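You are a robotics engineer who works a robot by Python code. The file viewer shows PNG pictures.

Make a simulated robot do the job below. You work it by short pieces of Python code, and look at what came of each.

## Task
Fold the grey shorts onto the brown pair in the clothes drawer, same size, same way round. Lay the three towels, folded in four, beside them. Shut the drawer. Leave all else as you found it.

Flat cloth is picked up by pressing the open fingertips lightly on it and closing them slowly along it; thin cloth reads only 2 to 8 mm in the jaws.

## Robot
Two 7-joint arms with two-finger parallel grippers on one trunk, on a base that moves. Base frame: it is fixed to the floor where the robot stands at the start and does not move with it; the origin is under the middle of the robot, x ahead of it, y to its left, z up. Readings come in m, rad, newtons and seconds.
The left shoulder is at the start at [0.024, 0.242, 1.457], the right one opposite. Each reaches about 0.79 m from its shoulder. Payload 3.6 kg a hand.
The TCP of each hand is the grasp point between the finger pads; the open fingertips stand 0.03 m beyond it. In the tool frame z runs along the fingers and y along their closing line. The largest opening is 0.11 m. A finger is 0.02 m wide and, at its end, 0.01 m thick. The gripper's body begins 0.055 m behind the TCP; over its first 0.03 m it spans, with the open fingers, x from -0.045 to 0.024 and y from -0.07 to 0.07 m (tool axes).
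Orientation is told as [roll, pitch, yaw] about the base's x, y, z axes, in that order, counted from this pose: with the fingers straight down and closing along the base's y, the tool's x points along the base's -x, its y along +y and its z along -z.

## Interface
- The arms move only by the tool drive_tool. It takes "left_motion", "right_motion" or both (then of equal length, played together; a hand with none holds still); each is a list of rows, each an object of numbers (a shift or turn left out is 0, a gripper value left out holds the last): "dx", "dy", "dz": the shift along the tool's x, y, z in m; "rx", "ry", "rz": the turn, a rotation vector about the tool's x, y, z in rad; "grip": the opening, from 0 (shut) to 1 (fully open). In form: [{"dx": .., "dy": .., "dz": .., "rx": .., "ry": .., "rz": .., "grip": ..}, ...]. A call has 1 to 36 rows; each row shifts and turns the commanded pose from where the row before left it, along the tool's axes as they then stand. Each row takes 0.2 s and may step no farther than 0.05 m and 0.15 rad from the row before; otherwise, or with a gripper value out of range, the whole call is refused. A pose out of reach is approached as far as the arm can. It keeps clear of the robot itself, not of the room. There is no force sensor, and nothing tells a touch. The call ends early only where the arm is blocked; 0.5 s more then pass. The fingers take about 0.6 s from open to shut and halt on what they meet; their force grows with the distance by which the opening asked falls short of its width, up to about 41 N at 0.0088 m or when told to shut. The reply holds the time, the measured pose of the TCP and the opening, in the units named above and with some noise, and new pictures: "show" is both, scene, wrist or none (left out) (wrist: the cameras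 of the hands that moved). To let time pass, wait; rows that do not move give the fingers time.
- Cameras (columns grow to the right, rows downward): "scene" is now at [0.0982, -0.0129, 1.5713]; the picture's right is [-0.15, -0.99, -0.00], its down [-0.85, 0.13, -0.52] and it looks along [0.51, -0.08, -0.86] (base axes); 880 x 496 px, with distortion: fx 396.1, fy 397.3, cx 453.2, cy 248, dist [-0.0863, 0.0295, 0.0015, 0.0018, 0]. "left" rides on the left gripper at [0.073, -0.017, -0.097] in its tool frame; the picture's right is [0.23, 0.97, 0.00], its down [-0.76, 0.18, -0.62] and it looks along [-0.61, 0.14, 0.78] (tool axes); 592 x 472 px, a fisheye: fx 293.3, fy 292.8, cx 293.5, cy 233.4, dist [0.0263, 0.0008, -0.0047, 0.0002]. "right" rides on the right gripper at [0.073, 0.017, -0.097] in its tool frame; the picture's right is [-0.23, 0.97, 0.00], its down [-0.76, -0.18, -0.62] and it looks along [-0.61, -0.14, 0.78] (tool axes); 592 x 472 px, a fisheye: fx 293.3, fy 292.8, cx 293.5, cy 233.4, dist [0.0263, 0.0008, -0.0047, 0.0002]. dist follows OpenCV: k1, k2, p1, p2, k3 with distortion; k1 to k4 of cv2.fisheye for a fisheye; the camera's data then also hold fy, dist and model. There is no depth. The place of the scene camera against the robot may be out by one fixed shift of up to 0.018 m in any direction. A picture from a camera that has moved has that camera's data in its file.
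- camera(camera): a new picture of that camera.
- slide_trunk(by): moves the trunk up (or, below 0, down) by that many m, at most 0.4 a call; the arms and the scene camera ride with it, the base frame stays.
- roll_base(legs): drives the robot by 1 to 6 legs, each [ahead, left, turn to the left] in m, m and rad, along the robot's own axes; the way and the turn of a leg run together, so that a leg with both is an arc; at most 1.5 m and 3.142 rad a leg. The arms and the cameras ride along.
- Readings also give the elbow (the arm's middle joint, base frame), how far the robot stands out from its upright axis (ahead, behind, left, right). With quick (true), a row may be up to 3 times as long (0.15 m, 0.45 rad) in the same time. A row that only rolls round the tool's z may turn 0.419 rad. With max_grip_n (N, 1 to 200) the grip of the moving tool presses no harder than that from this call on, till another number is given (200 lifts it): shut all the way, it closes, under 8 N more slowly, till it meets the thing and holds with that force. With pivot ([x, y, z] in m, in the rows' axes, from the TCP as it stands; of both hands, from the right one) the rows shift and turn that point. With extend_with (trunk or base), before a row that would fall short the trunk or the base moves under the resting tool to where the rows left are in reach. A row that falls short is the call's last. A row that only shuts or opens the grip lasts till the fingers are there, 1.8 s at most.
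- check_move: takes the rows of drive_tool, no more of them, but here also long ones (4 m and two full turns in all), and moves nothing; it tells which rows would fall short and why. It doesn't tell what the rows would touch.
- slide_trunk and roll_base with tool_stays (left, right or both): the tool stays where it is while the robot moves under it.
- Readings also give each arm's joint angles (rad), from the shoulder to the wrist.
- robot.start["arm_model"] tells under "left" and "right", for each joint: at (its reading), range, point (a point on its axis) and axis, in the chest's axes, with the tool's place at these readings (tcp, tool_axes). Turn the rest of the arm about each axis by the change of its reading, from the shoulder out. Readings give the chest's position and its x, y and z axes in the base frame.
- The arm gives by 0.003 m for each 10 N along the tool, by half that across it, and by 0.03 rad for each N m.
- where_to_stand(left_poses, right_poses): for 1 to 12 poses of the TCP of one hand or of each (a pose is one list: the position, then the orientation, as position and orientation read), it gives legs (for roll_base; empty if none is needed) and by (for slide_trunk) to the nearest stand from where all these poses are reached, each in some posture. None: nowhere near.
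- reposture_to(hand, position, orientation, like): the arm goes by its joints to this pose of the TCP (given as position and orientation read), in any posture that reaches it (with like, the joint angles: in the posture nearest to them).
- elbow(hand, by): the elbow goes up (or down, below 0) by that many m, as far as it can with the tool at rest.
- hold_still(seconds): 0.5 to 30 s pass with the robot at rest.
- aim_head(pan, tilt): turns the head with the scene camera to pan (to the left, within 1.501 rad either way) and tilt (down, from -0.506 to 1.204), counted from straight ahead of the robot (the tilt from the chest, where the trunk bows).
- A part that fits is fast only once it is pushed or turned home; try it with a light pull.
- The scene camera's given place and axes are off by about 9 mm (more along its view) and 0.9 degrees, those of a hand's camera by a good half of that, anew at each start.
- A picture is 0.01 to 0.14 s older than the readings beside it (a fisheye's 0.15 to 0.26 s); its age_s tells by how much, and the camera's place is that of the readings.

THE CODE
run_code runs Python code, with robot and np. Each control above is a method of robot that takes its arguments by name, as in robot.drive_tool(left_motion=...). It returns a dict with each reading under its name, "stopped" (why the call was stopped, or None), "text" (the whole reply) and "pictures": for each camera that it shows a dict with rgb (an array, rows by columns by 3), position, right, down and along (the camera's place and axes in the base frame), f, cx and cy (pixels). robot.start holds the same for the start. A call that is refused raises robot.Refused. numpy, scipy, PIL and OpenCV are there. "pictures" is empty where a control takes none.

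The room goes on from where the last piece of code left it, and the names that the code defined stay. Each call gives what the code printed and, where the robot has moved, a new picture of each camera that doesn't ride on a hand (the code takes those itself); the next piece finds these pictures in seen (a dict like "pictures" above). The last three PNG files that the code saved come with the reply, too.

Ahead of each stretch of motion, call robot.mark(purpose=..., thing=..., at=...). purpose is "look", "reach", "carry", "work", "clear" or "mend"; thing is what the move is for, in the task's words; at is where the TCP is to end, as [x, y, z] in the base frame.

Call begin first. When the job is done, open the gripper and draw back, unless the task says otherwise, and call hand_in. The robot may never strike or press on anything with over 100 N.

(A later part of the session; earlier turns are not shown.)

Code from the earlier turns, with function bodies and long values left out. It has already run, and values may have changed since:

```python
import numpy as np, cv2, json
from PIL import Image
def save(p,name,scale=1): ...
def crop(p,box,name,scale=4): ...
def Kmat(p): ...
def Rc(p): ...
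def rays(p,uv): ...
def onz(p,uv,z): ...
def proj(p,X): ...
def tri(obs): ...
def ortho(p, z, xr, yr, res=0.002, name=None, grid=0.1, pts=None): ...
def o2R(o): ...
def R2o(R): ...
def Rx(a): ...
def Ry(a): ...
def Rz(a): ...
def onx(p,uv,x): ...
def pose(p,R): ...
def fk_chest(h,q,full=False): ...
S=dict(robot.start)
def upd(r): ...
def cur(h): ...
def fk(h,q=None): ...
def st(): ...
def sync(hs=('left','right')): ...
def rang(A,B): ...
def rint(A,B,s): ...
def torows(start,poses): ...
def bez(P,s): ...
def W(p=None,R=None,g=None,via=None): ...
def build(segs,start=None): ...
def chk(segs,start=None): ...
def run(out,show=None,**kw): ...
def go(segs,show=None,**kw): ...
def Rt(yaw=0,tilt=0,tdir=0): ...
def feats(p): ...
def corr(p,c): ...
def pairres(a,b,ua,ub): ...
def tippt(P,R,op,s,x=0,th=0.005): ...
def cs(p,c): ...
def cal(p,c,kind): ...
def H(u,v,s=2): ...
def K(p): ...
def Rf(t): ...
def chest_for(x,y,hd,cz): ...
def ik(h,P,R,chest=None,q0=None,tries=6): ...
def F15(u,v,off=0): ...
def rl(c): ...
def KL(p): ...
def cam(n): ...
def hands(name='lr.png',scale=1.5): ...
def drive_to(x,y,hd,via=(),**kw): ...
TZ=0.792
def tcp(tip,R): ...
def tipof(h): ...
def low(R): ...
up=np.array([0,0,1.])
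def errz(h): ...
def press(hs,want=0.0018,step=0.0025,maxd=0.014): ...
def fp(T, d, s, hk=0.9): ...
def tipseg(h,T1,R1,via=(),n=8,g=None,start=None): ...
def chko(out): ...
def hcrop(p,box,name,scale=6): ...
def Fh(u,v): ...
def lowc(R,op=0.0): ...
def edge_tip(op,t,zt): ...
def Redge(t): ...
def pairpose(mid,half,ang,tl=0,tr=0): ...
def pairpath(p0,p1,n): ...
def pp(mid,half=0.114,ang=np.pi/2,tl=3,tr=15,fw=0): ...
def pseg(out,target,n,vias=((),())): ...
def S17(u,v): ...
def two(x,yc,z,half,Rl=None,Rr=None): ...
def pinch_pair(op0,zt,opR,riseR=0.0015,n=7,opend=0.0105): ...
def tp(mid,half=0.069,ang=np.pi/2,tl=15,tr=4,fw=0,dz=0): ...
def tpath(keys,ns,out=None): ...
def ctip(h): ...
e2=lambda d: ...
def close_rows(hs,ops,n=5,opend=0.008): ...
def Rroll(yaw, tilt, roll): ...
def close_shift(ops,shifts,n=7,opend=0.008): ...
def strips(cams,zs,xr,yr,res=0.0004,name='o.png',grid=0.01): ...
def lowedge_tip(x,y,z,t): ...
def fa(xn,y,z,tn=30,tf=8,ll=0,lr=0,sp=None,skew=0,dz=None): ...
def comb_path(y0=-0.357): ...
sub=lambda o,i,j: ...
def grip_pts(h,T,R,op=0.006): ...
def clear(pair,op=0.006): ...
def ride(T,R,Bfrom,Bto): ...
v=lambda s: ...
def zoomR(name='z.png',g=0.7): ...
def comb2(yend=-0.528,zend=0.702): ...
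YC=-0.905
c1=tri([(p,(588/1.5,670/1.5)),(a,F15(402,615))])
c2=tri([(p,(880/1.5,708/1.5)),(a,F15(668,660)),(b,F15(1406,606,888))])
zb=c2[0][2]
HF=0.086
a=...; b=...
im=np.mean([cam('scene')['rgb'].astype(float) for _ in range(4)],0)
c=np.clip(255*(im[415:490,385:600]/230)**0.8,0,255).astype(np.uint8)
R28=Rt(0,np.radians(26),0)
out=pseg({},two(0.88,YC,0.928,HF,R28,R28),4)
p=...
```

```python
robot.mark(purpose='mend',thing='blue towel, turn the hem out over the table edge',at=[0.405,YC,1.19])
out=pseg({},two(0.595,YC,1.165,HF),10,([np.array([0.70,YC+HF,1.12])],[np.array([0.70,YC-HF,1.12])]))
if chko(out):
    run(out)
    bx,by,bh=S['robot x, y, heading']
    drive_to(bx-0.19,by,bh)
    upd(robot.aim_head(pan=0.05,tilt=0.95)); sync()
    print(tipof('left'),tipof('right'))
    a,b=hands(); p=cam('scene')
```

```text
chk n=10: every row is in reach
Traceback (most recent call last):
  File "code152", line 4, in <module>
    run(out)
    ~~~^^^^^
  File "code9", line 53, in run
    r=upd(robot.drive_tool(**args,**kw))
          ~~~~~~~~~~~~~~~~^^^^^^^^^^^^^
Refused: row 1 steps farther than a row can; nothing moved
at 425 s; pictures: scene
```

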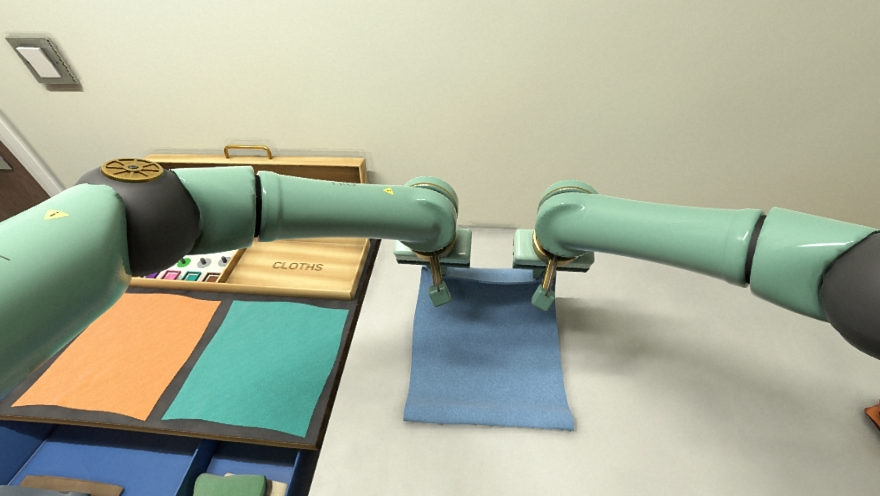

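```python
out=pseg({},two(0.595,YC,1.165,HF),12,([np.array([0.71,YC+HF,1.11])],[np.array([0.71,YC-HF,1.11])]))
if chko(out):
    run(out)
    bx,by,bh=S['robot x, y, heading']
    drive_to(bx-0.19,by,bh)
    upd(robot.aim_head(pan=0.05,tilt=0.95)); sync()
    print(tipof('left'),tipof('right'))
    a,b=hands(); p=cam('scene')
```

```text
chk n=12: every row is in reach
left at [ 0.5903 -0.8185  1.1948] err [-0.0005  0.0005  0.0001] ang 0.005 open 0.0041
right at [ 0.5899 -0.9913  1.1957] err [-0.0009 -0.0003  0.001 ] ang 0.004 open 0.0041
[] base [0.0714, -0.8867, -0.066]
[ 0.406  -0.8195  1.165 ] [ 0.4051 -0.9928  1.1666]
at 433 s; pictures: scene, lr.png
```

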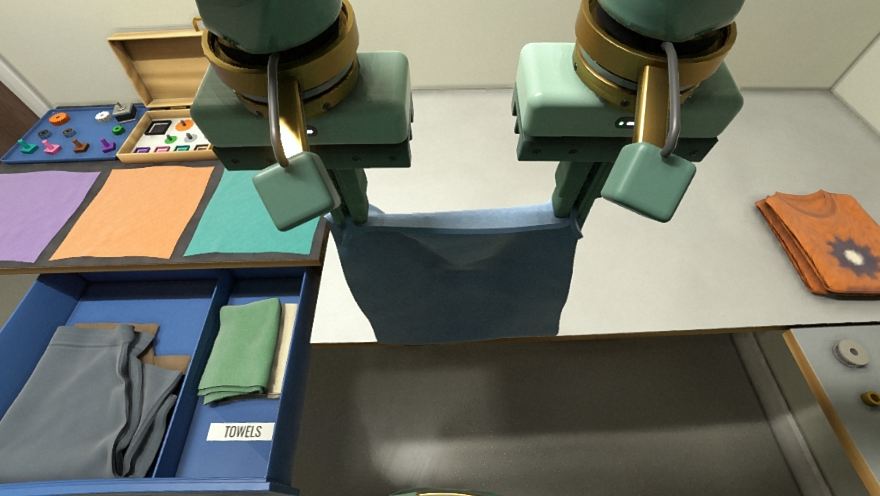

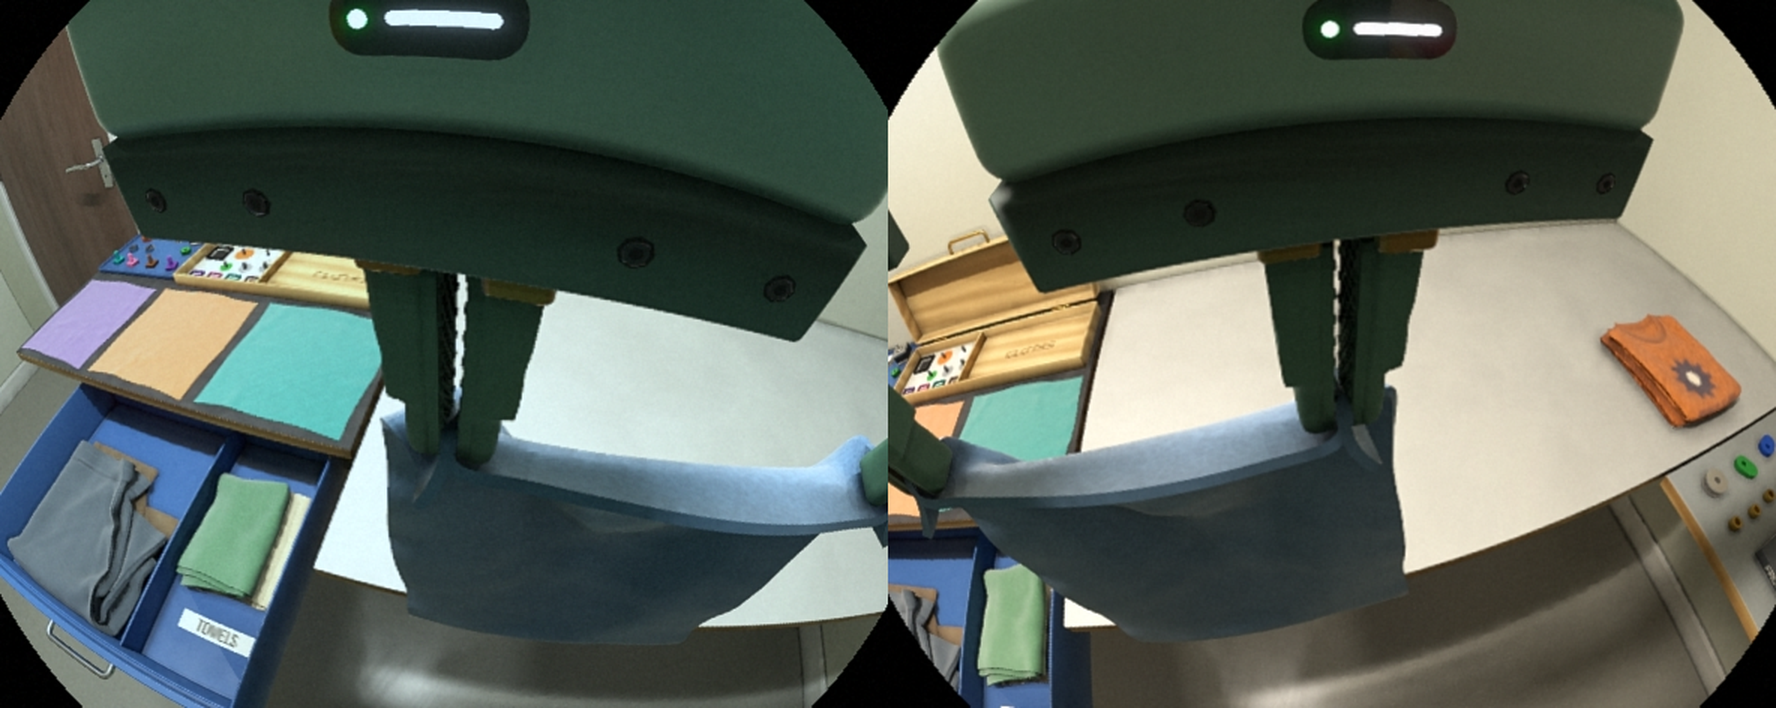

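```python
robot.mark(purpose='work',thing='blue towel, first fold',at=[0.71,YC,0.955])
R24=Rt(0,np.radians(22),0)
out=pseg({},two(0.41,YC,1.05,HF),4,([np.array([0.40,YC+HF,1.09])],[np.array([0.40,YC-HF,1.09])]))
pseg(out,two(0.725,YC,0.93,HF,R24,R24),12,([np.array([0.50,YC+HF,0.99])],[np.array([0.50,YC-HF,0.99])]))
if chko(out):
    run(out); p=cam('scene'); a,b=hands()
    ortho(p,TZ+0.003,(0.42,0.76),(-1.11,-0.71),0.0005,'o.png',0.05)
```

```text
chk n=16: every row is in reach
left at [ 0.7146 -0.8192  0.9573] err [ 0.0008 -0.0002 -0.0005] ang 0.004 open 0.0041
right at [ 0.715  -0.9899  0.9581] err [0.0012 0.0011 0.0003] ang 0.002 open 0.0041
at 437 s; pictures: scene, lr.png, o.png
```

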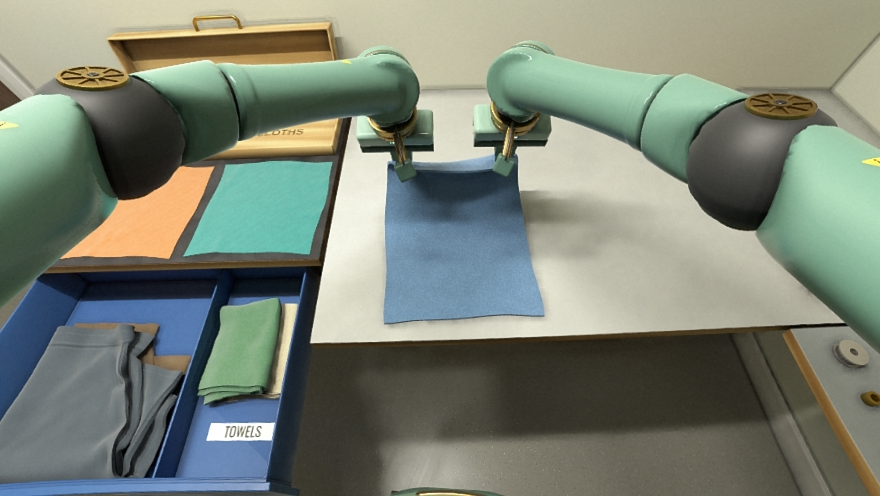

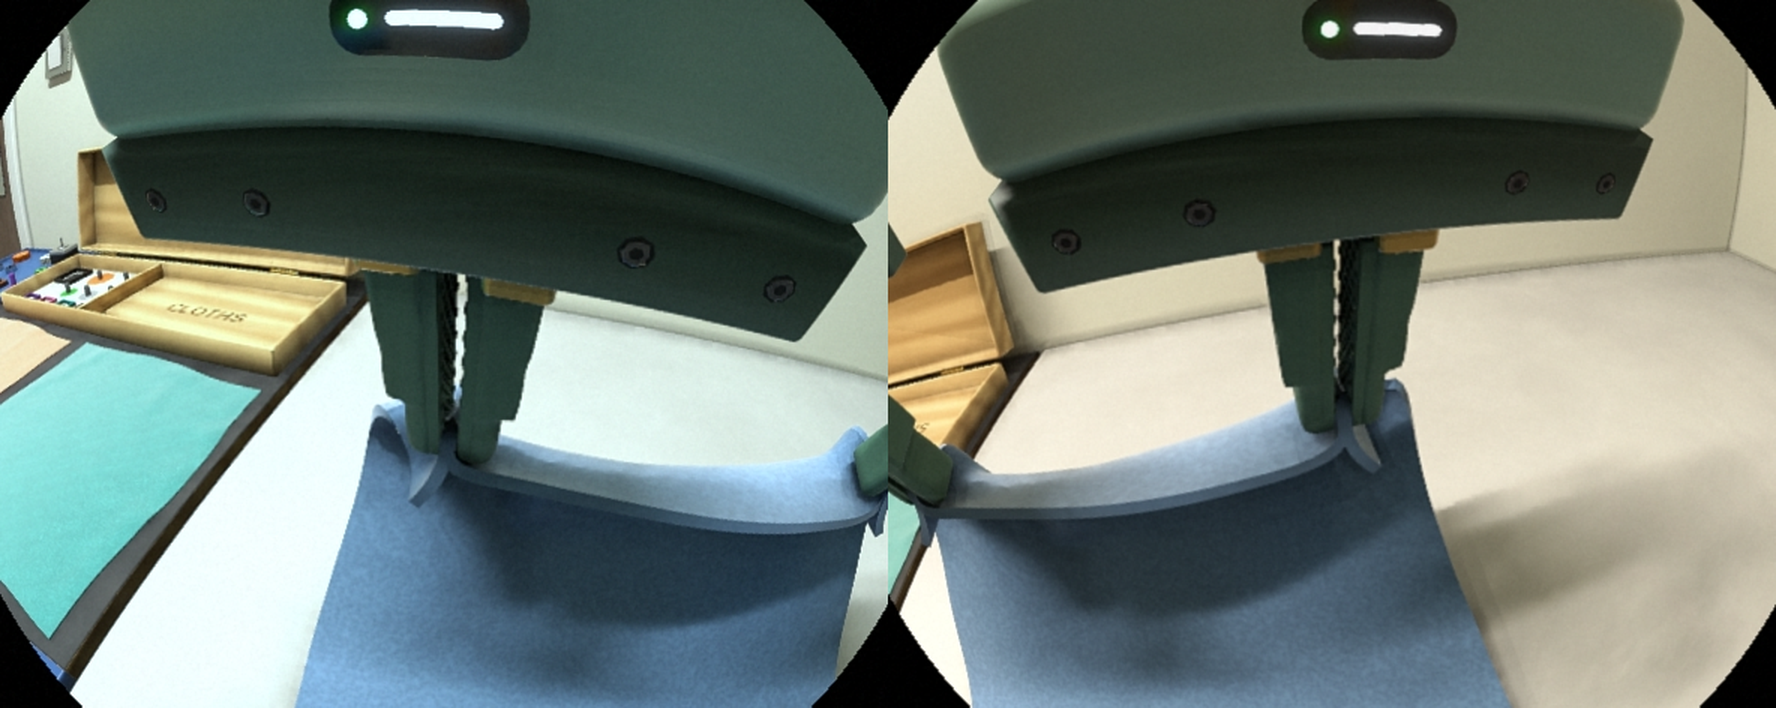

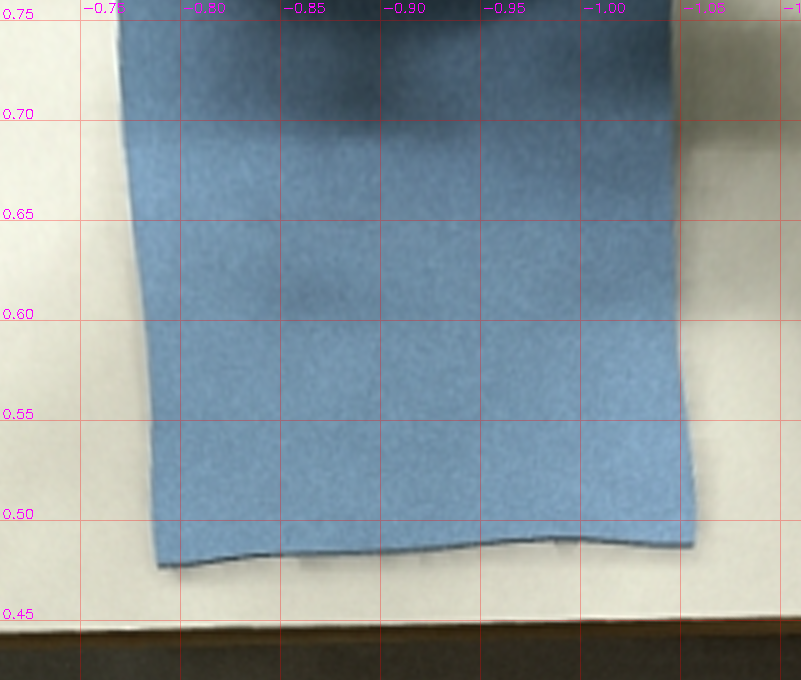

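```python
YC=-0.922; HF=0.086
robot.mark(purpose='work',thing='blue towel, first fold',at=[0.51,YC,0.86])
v=lambda s:[np.array([0.61,YC+0.008+s*HF,0.94]),np.array([0.54,YC+s*HF,0.90])]
Rk=Rt(np.radians(2),np.radians(17),0)
out=pseg({},((np.array([0.518,YC+HF,0.833]),Rk),(np.array([0.524,YC-HF,0.831]),Rk)),11,(v(1),v(-1)))
if chko(out):
    run(out); a,b=hands(); p=cam('scene')
    strips([a,b],[0.797,0.822],(0.455,0.555),(-1.07,-0.77),res=0.0004,grid=0.02)
```

```text
chk n=11: every row is in reach
left at [ 0.5092 -0.8359  0.8614] err [-0.      0.0001 -0.0003] ang 0.004 open 0.0041
right at [ 0.5158 -1.0074  0.86  ] err [0.0006 0.0006 0.0003] ang 0.008 open 0.0041
at 440 s; pictures: scene, lr.png, o.png
```

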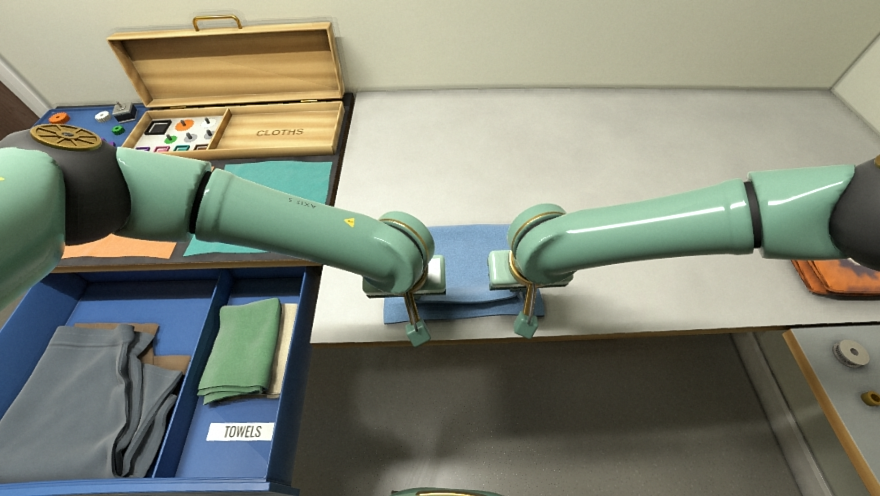

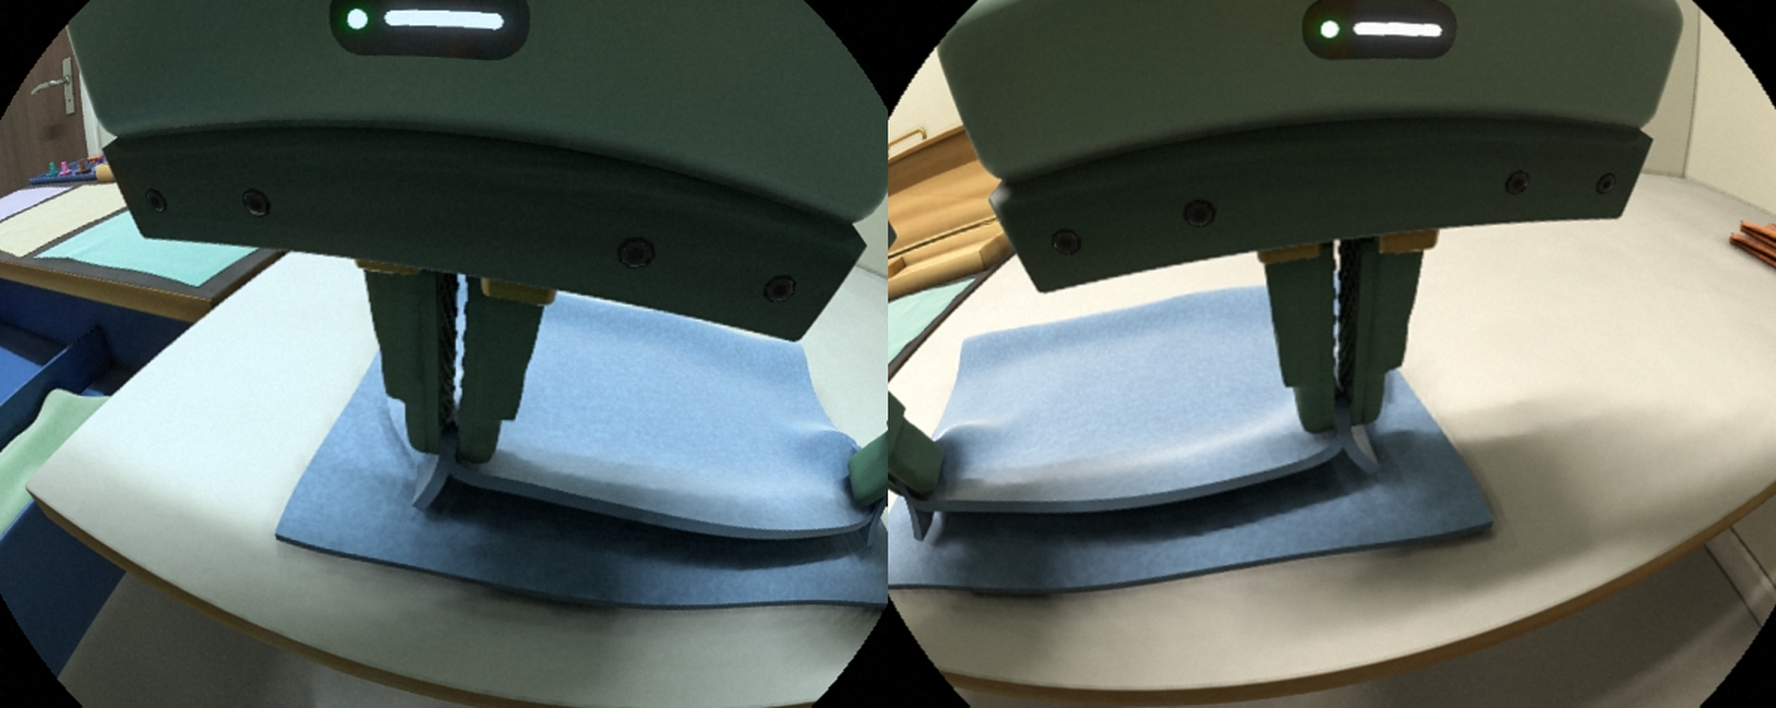

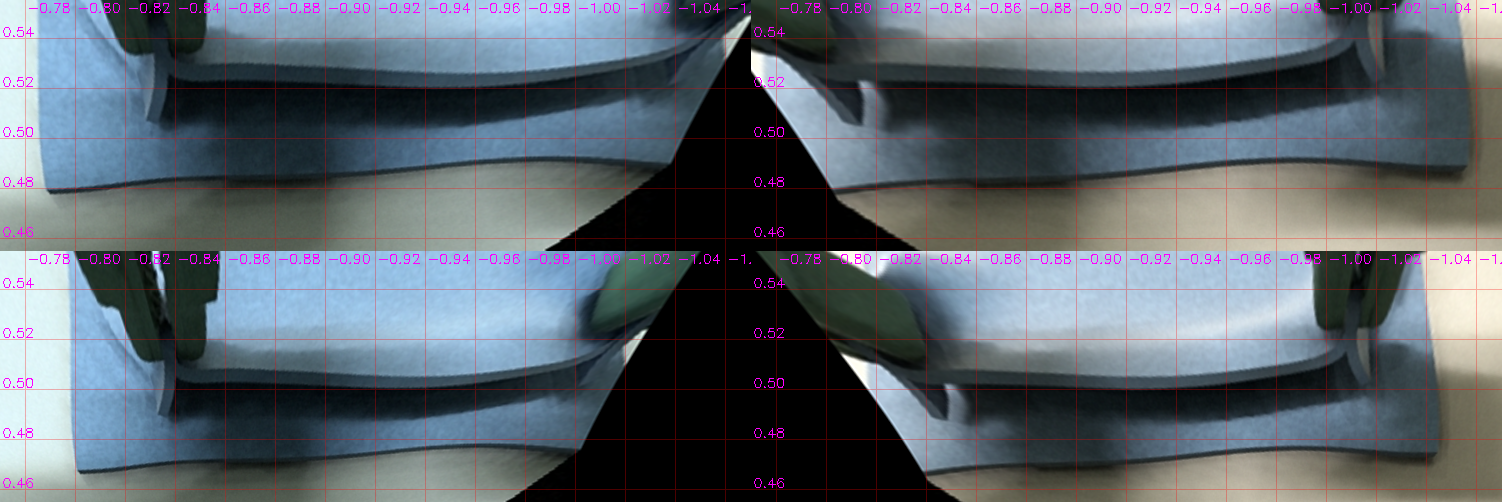

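```python
robot.mark(purpose='work',thing='blue towel, first fold',at=[0.508,YC,0.84])
Rk=Rt(np.radians(2),np.radians(20),0)
out=pseg({},((np.array([0.516,YC+HF,0.8092+0.0034]),Rk),(np.array([0.521,YC-HF,0.8065+0.0034]),Rk)),3)
n=6
for h,s in(('left',1),('right',-1)):
    p0,R_=out[h][-1][:2]
    out[h]+=[(p0+s*0.021*i/n*e2(92),R_,(0.004+0.042*i/n)/0.11) for i in range(1,n+1)]
run(out)
robot.mark(purpose='reach',thing='blue towel, middle of the strip',at=[0.47,YC,0.87])
out=pseg({},((np.array([0.57,YC+0.10,0.895]),Rt(0,np.radians(12),0)),(np.array([0.495,YC-0.105,0.895]),Rt(0,np.radians(22),0))),4,([ctip('left')+up*0.05],[ctip('right')+up*0.05]))
run(out); a,b=hands(); p=cam('scene')
strips([p],[0.797],(0.44,0.71),(-1.10,-0.74),res=0.0004,grid=0.02)
strips([a,b],[0.797],(0.44,0.70),(-1.09,-0.75),res=0.0004,grid=0.02,name='o2.png')
```

```text
left at [ 0.505  -0.8155  0.8406] err [-0.     -0.0005 -0.0002] ang 0.004 open 0.0462
right at [ 0.5125 -1.0286  0.8388] err [0.001  0.0004 0.0007] ang 0.004 open 0.0462
left at [ 0.5642 -0.8221  0.9236] err [ 0.0004 -0.0001 -0.0007] ang 0.002 open 0.0462
right at [ 0.4848 -1.0272  0.9234] err [ 0.001  -0.0002  0.0006] ang 0.004 open 0.0462
at 444 s; pictures: scene, lr.png, o.png, o2.png
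```

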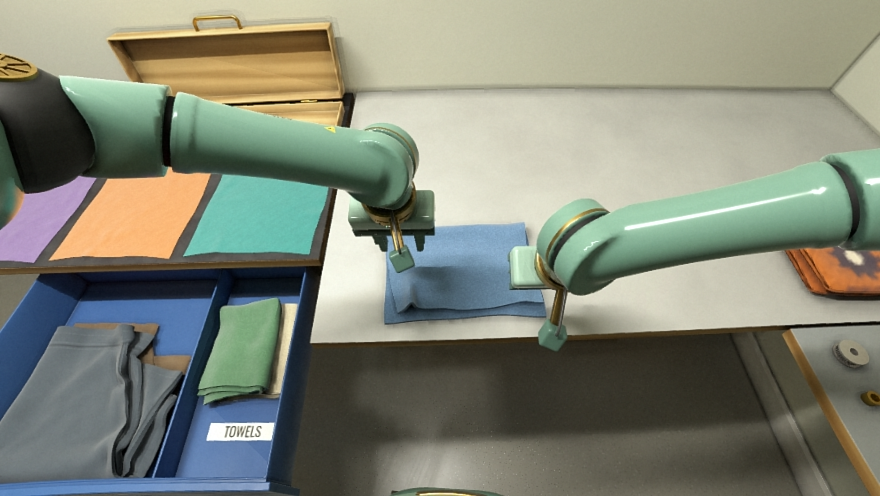

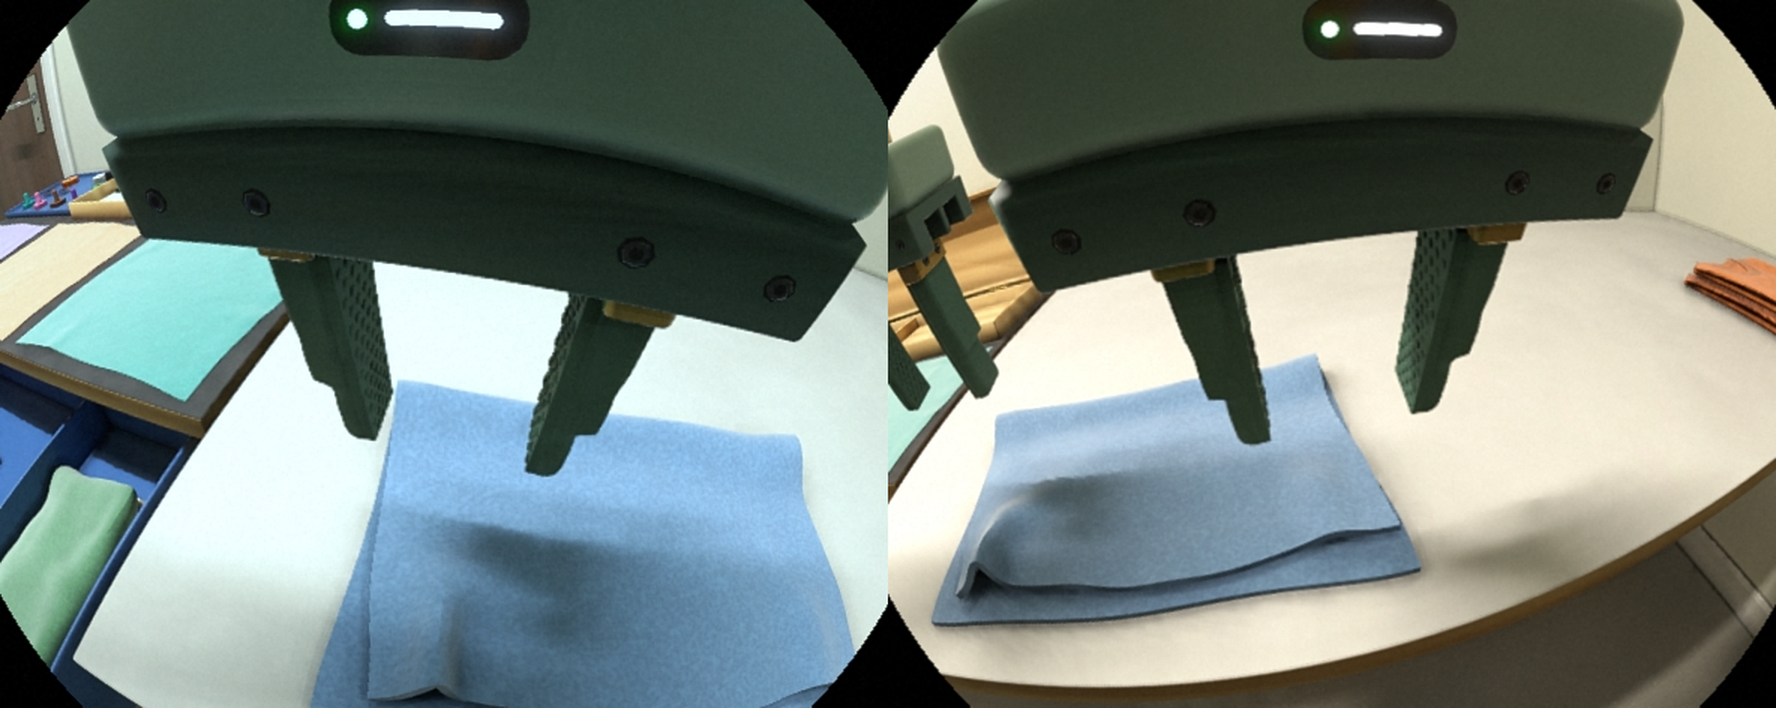

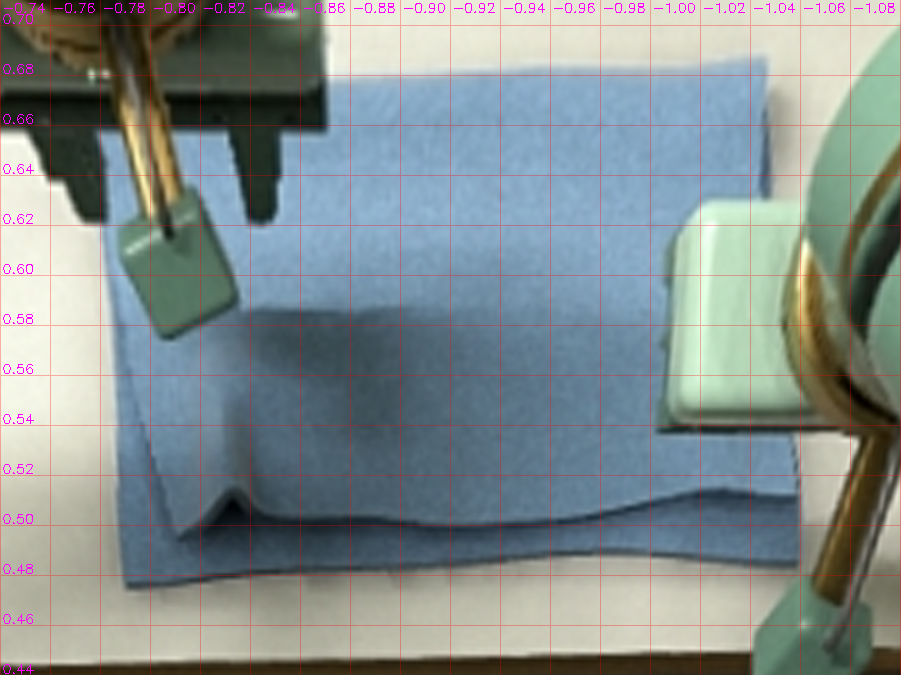

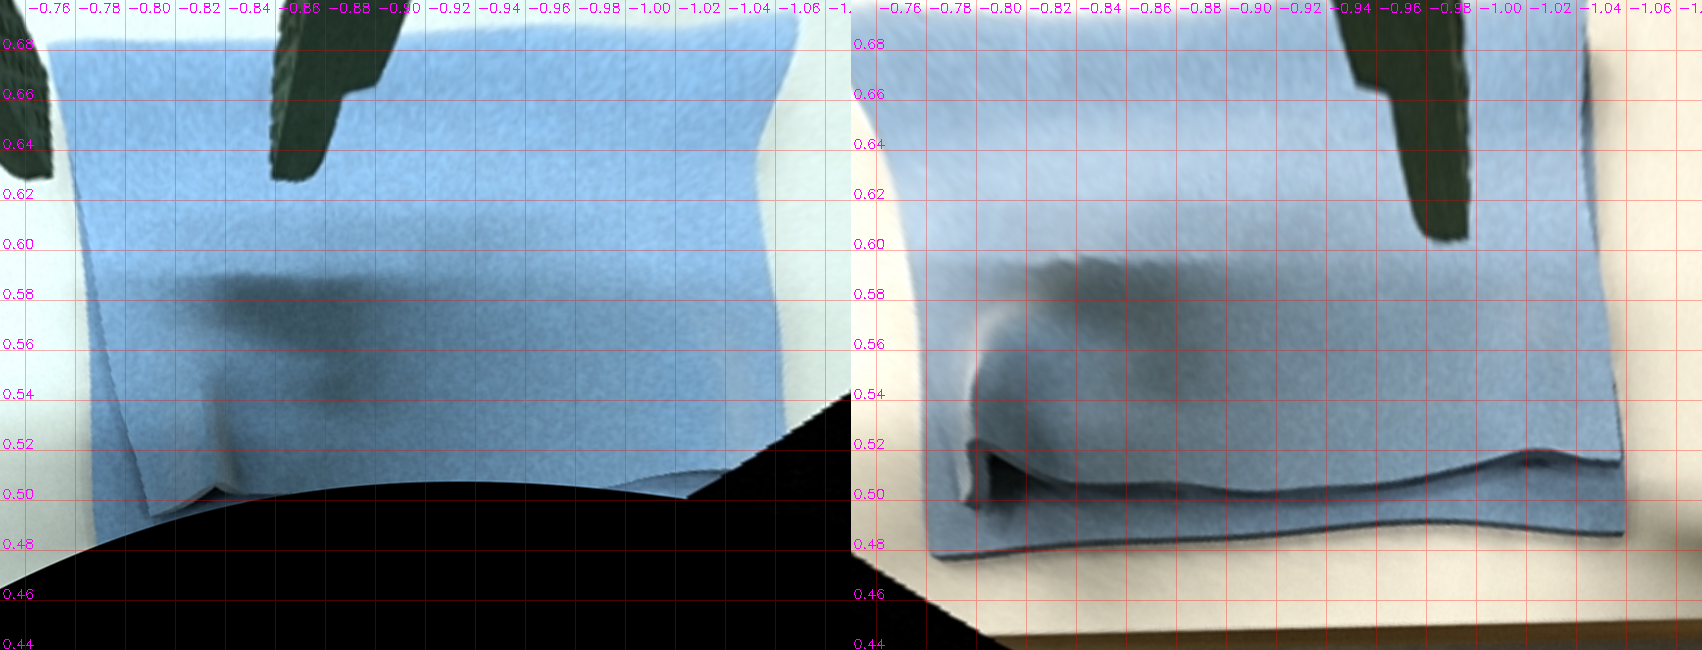

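```python
r=upd(robot.slide_trunk(by=-0.055)); print([l for l in r['text'].split('\n') if any(w in l for w in('reach','block','short','backed'))]); sync()
print(tipof('left'),tipof('right'))
YM=-0.924; yw=np.radians(3)
RL=Rt(yw,np.radians(12),yw); RR=Rt(yw,np.radians(33),yw)
TR=lowedge_tip(0.4855,YM,0.812,33); TL=np.array([0.648,-0.911,0.836])
out=dict(left=tipseg('left',TL,RL,via=[np.array([0.65,-0.83,0.85]),TL+up*0.015],n=7),
         right=tipseg('right',TR,RR,via=[np.array([0.475,YM-0.10,0.845]),TR+[-0.015,-0.01,0.025]],n=7))
out['right'][1]=(out['right'][1][0],out['right'][1][1],0.052/0.11)
if chko(out):
    run(out); a,b=hands(); zoomR()
    ortho(b,0.8025,(0.455,0.545),(YM-0.08,YM+0.08),0.0002,'o.png',0.01,pts=[(0.484,YM+0.031),(0.487,YM-0.031)])
```

```text
[]
[ 0.5698 -0.8217  0.84  ] [ 0.4956 -1.0266  0.8411]
chk n=7: every row is in reach
left at [ 0.6416 -0.9108  0.8649] err [-0.0002  0.0005 -0.0004] ang 0.007 open 0.0462
right at [ 0.4782 -0.9253  0.8419] err [ 0.0006 -0.0004 -0.0007] ang 0.006 open 0.0522
at 447 s; pictures: scene, lr.png, z.png, o.png
```

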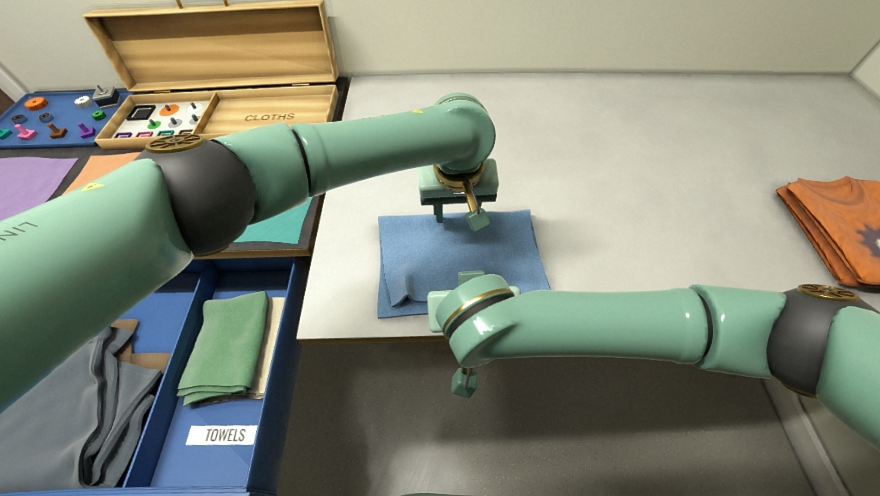

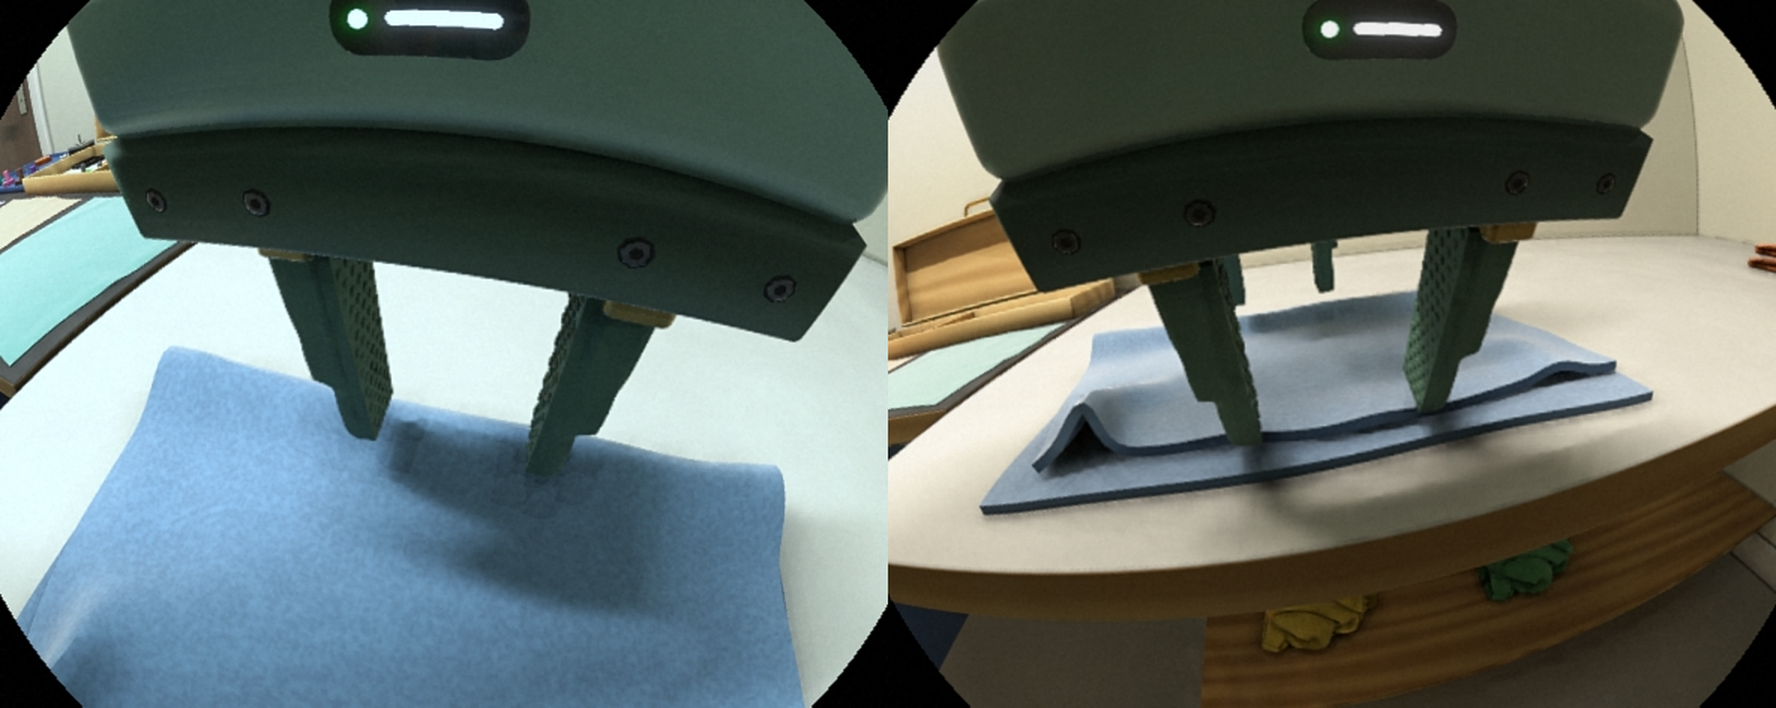

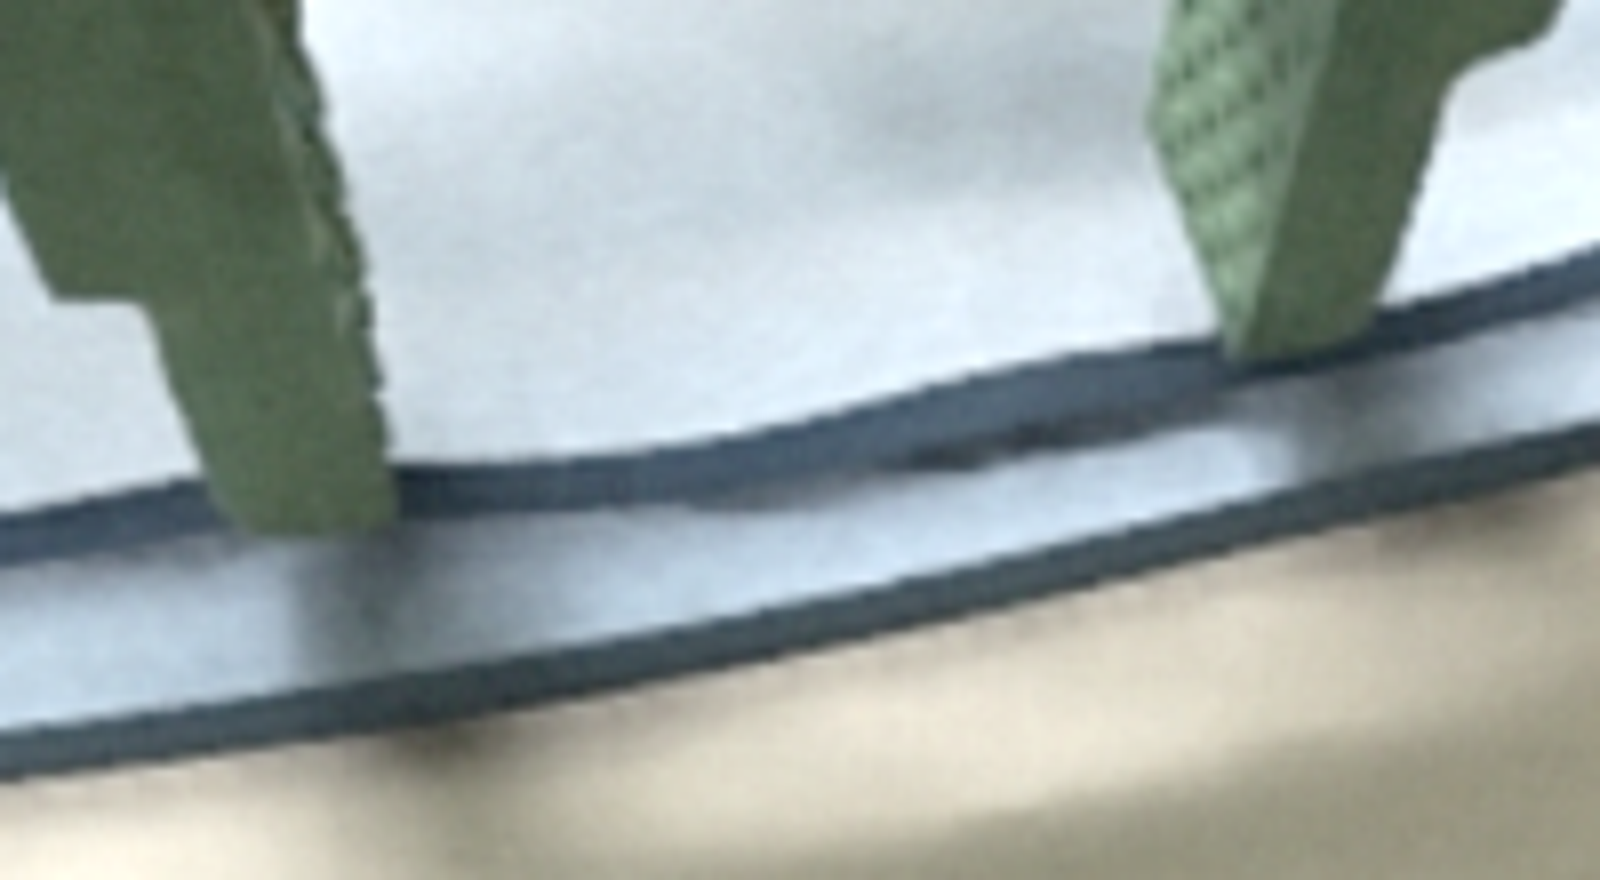

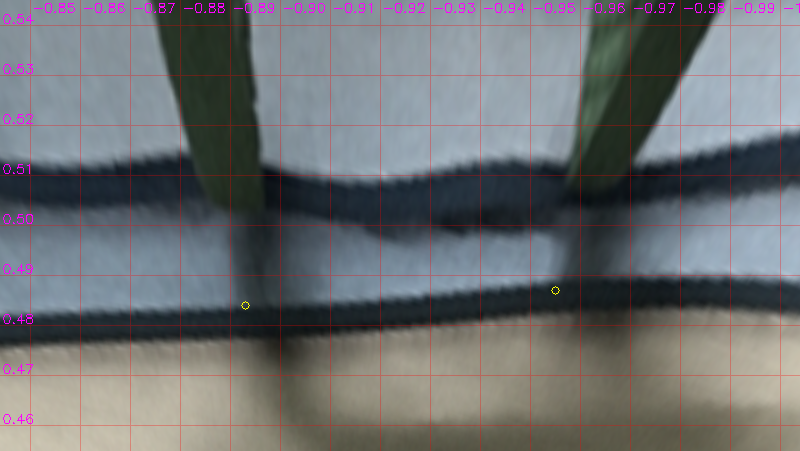

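```python
robot.mark(purpose='work',thing='blue towel, second fold',at=[0.48,YM,0.832])
TR=lowedge_tip(0.4872,YM,0.8008,33); TL=np.array([0.648,-0.911,0.8105])
run(dict(left=tipseg('left',TL,RL,n=3),right=tipseg('right',TR,RR,n=3)))
press(['left','right'],want=0.0014)
a,b=hands(); zoomR()
```

```text
left at [ 0.6421 -0.9111  0.8413] err [0.0003 0.0002 0.0015] ang 0.009 open 0.0462
right at [ 0.4792 -0.9245  0.8327] err [-0.0001  0.0004  0.0013] ang 0.008 open 0.0522
right at [ 0.4794 -0.9244  0.8323] err [0.0001 0.0005 0.0019] ang 0.009 open 0.0522
contact {'left': (np.float64(0.0015), np.float64(0.8099)), 'right': (np.float64(0.0019), np.float64(0.8018))}
at 448 s; pictures: scene, lr.png, z.png
```

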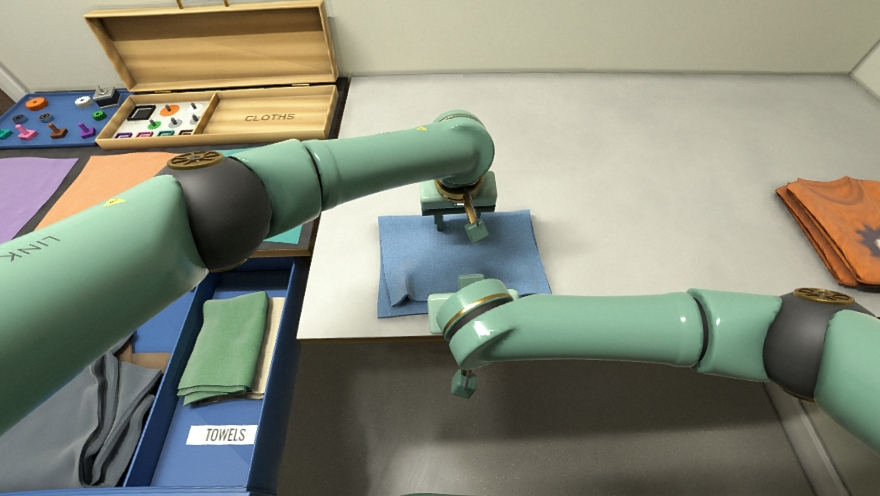

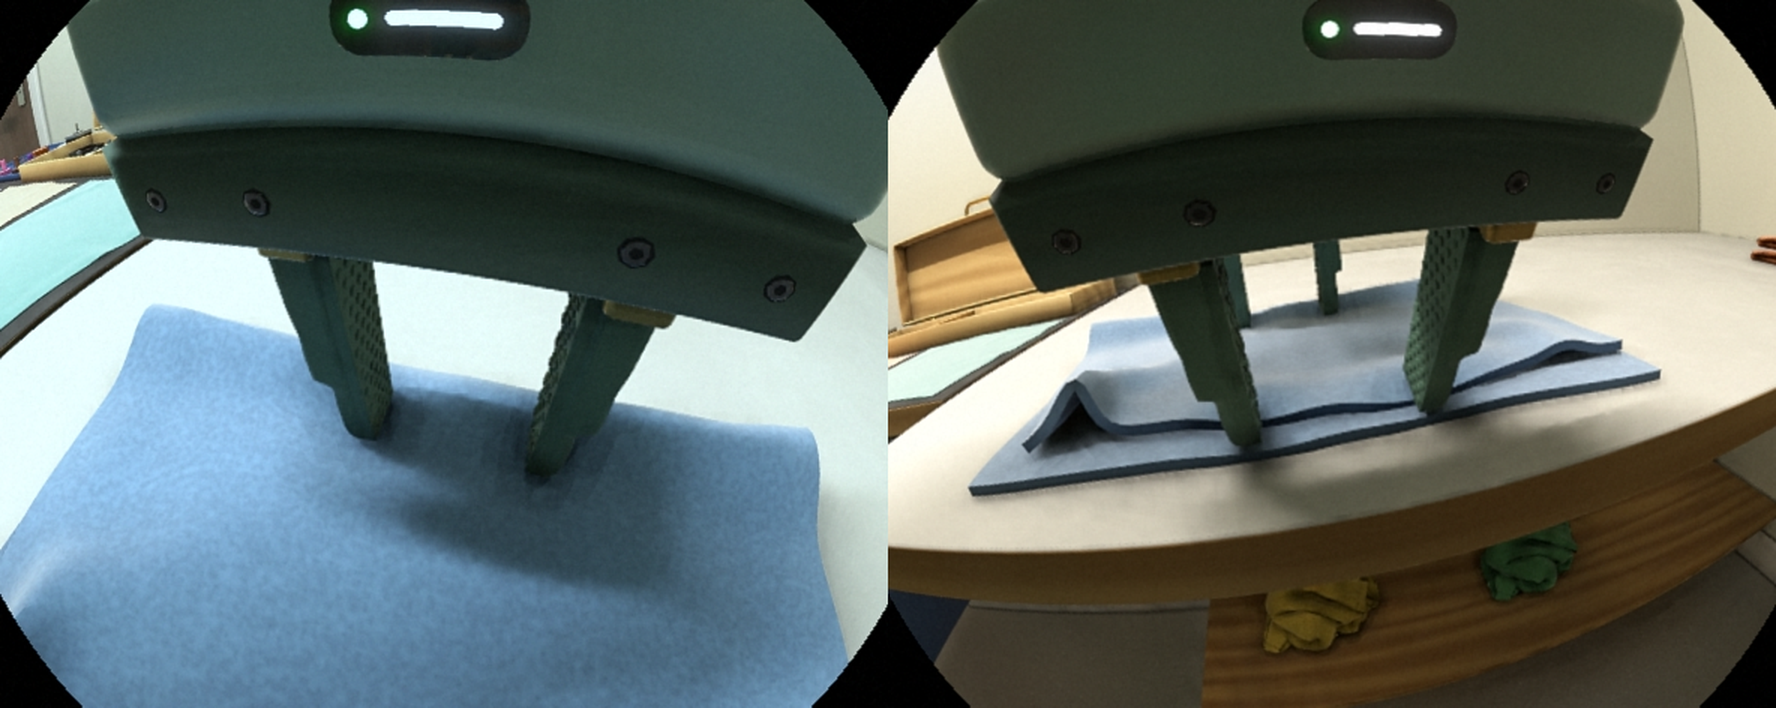

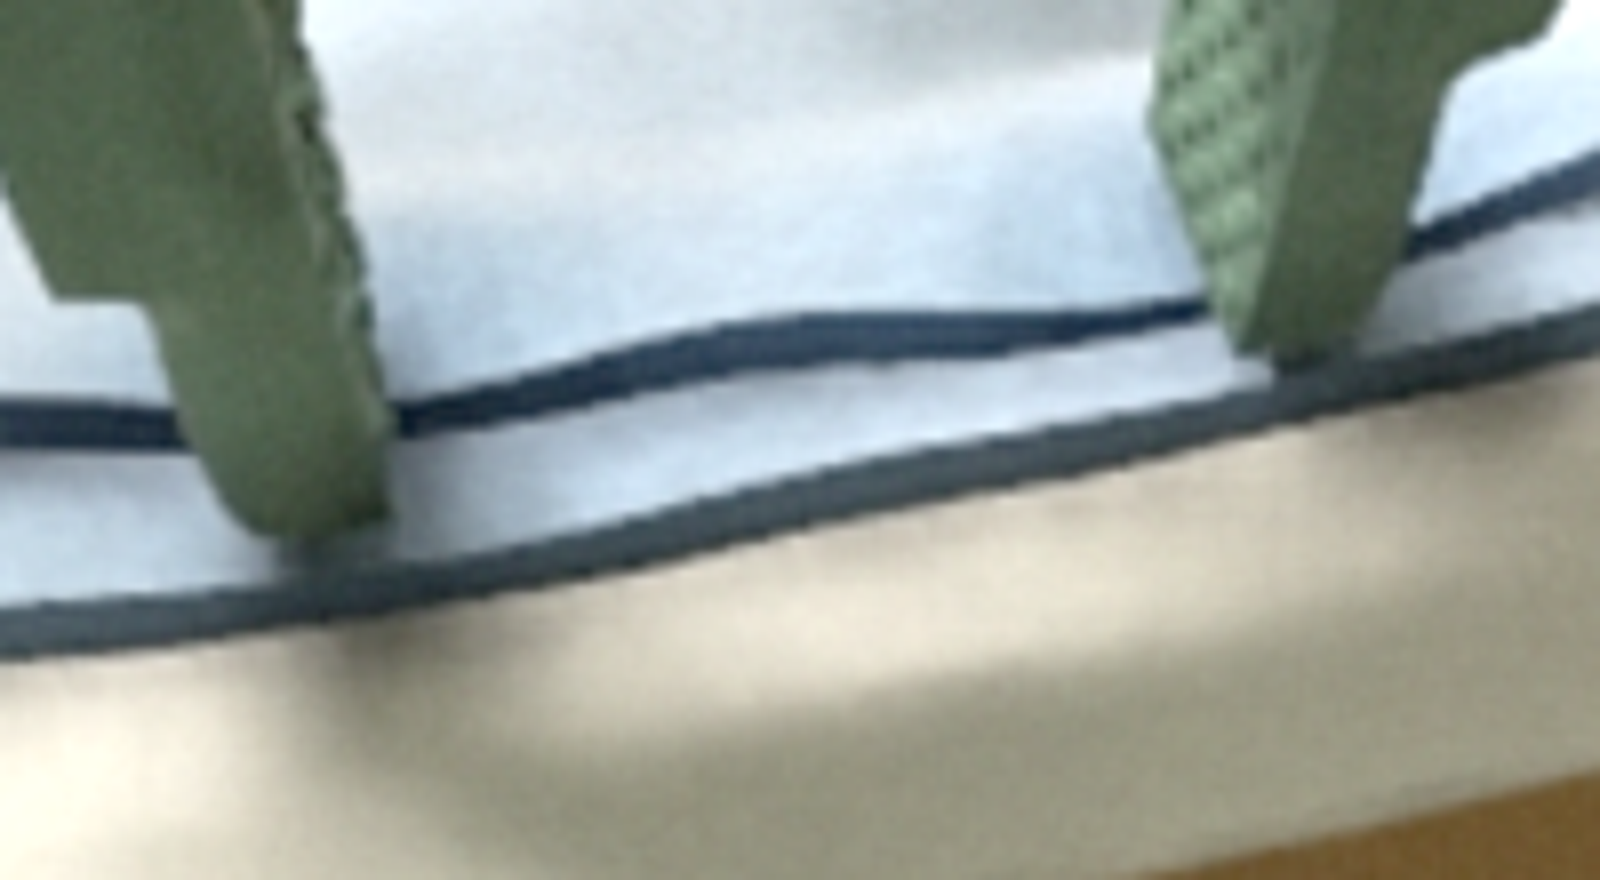

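```python
robot.mark(purpose="work",thing="blue towel (second fold)",at=[0.487,-0.924,0.85])
import inspect
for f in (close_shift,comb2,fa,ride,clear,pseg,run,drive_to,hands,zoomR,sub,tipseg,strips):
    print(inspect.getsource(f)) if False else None
r=run(close_shift(dict(left=0.046,right=0.052),dict(left=[0,0,0],right=[0.001,0,0.0005]),n=8))
st()
TL0,TR0=ctip('left'),ctip('right')
print(TL0,TR0)
```

```text
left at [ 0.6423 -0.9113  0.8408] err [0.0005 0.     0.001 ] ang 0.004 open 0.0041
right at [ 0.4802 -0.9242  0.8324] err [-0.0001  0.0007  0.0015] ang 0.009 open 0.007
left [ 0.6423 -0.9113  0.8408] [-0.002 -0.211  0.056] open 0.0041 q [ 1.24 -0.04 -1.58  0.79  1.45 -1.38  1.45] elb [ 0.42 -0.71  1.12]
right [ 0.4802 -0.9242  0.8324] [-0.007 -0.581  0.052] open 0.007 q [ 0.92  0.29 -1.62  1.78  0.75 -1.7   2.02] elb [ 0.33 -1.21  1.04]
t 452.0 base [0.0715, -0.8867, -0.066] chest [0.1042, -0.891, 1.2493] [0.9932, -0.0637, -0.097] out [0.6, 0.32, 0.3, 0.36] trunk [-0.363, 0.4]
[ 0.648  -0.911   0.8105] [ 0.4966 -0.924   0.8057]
at 452 s; pictures: scene
```

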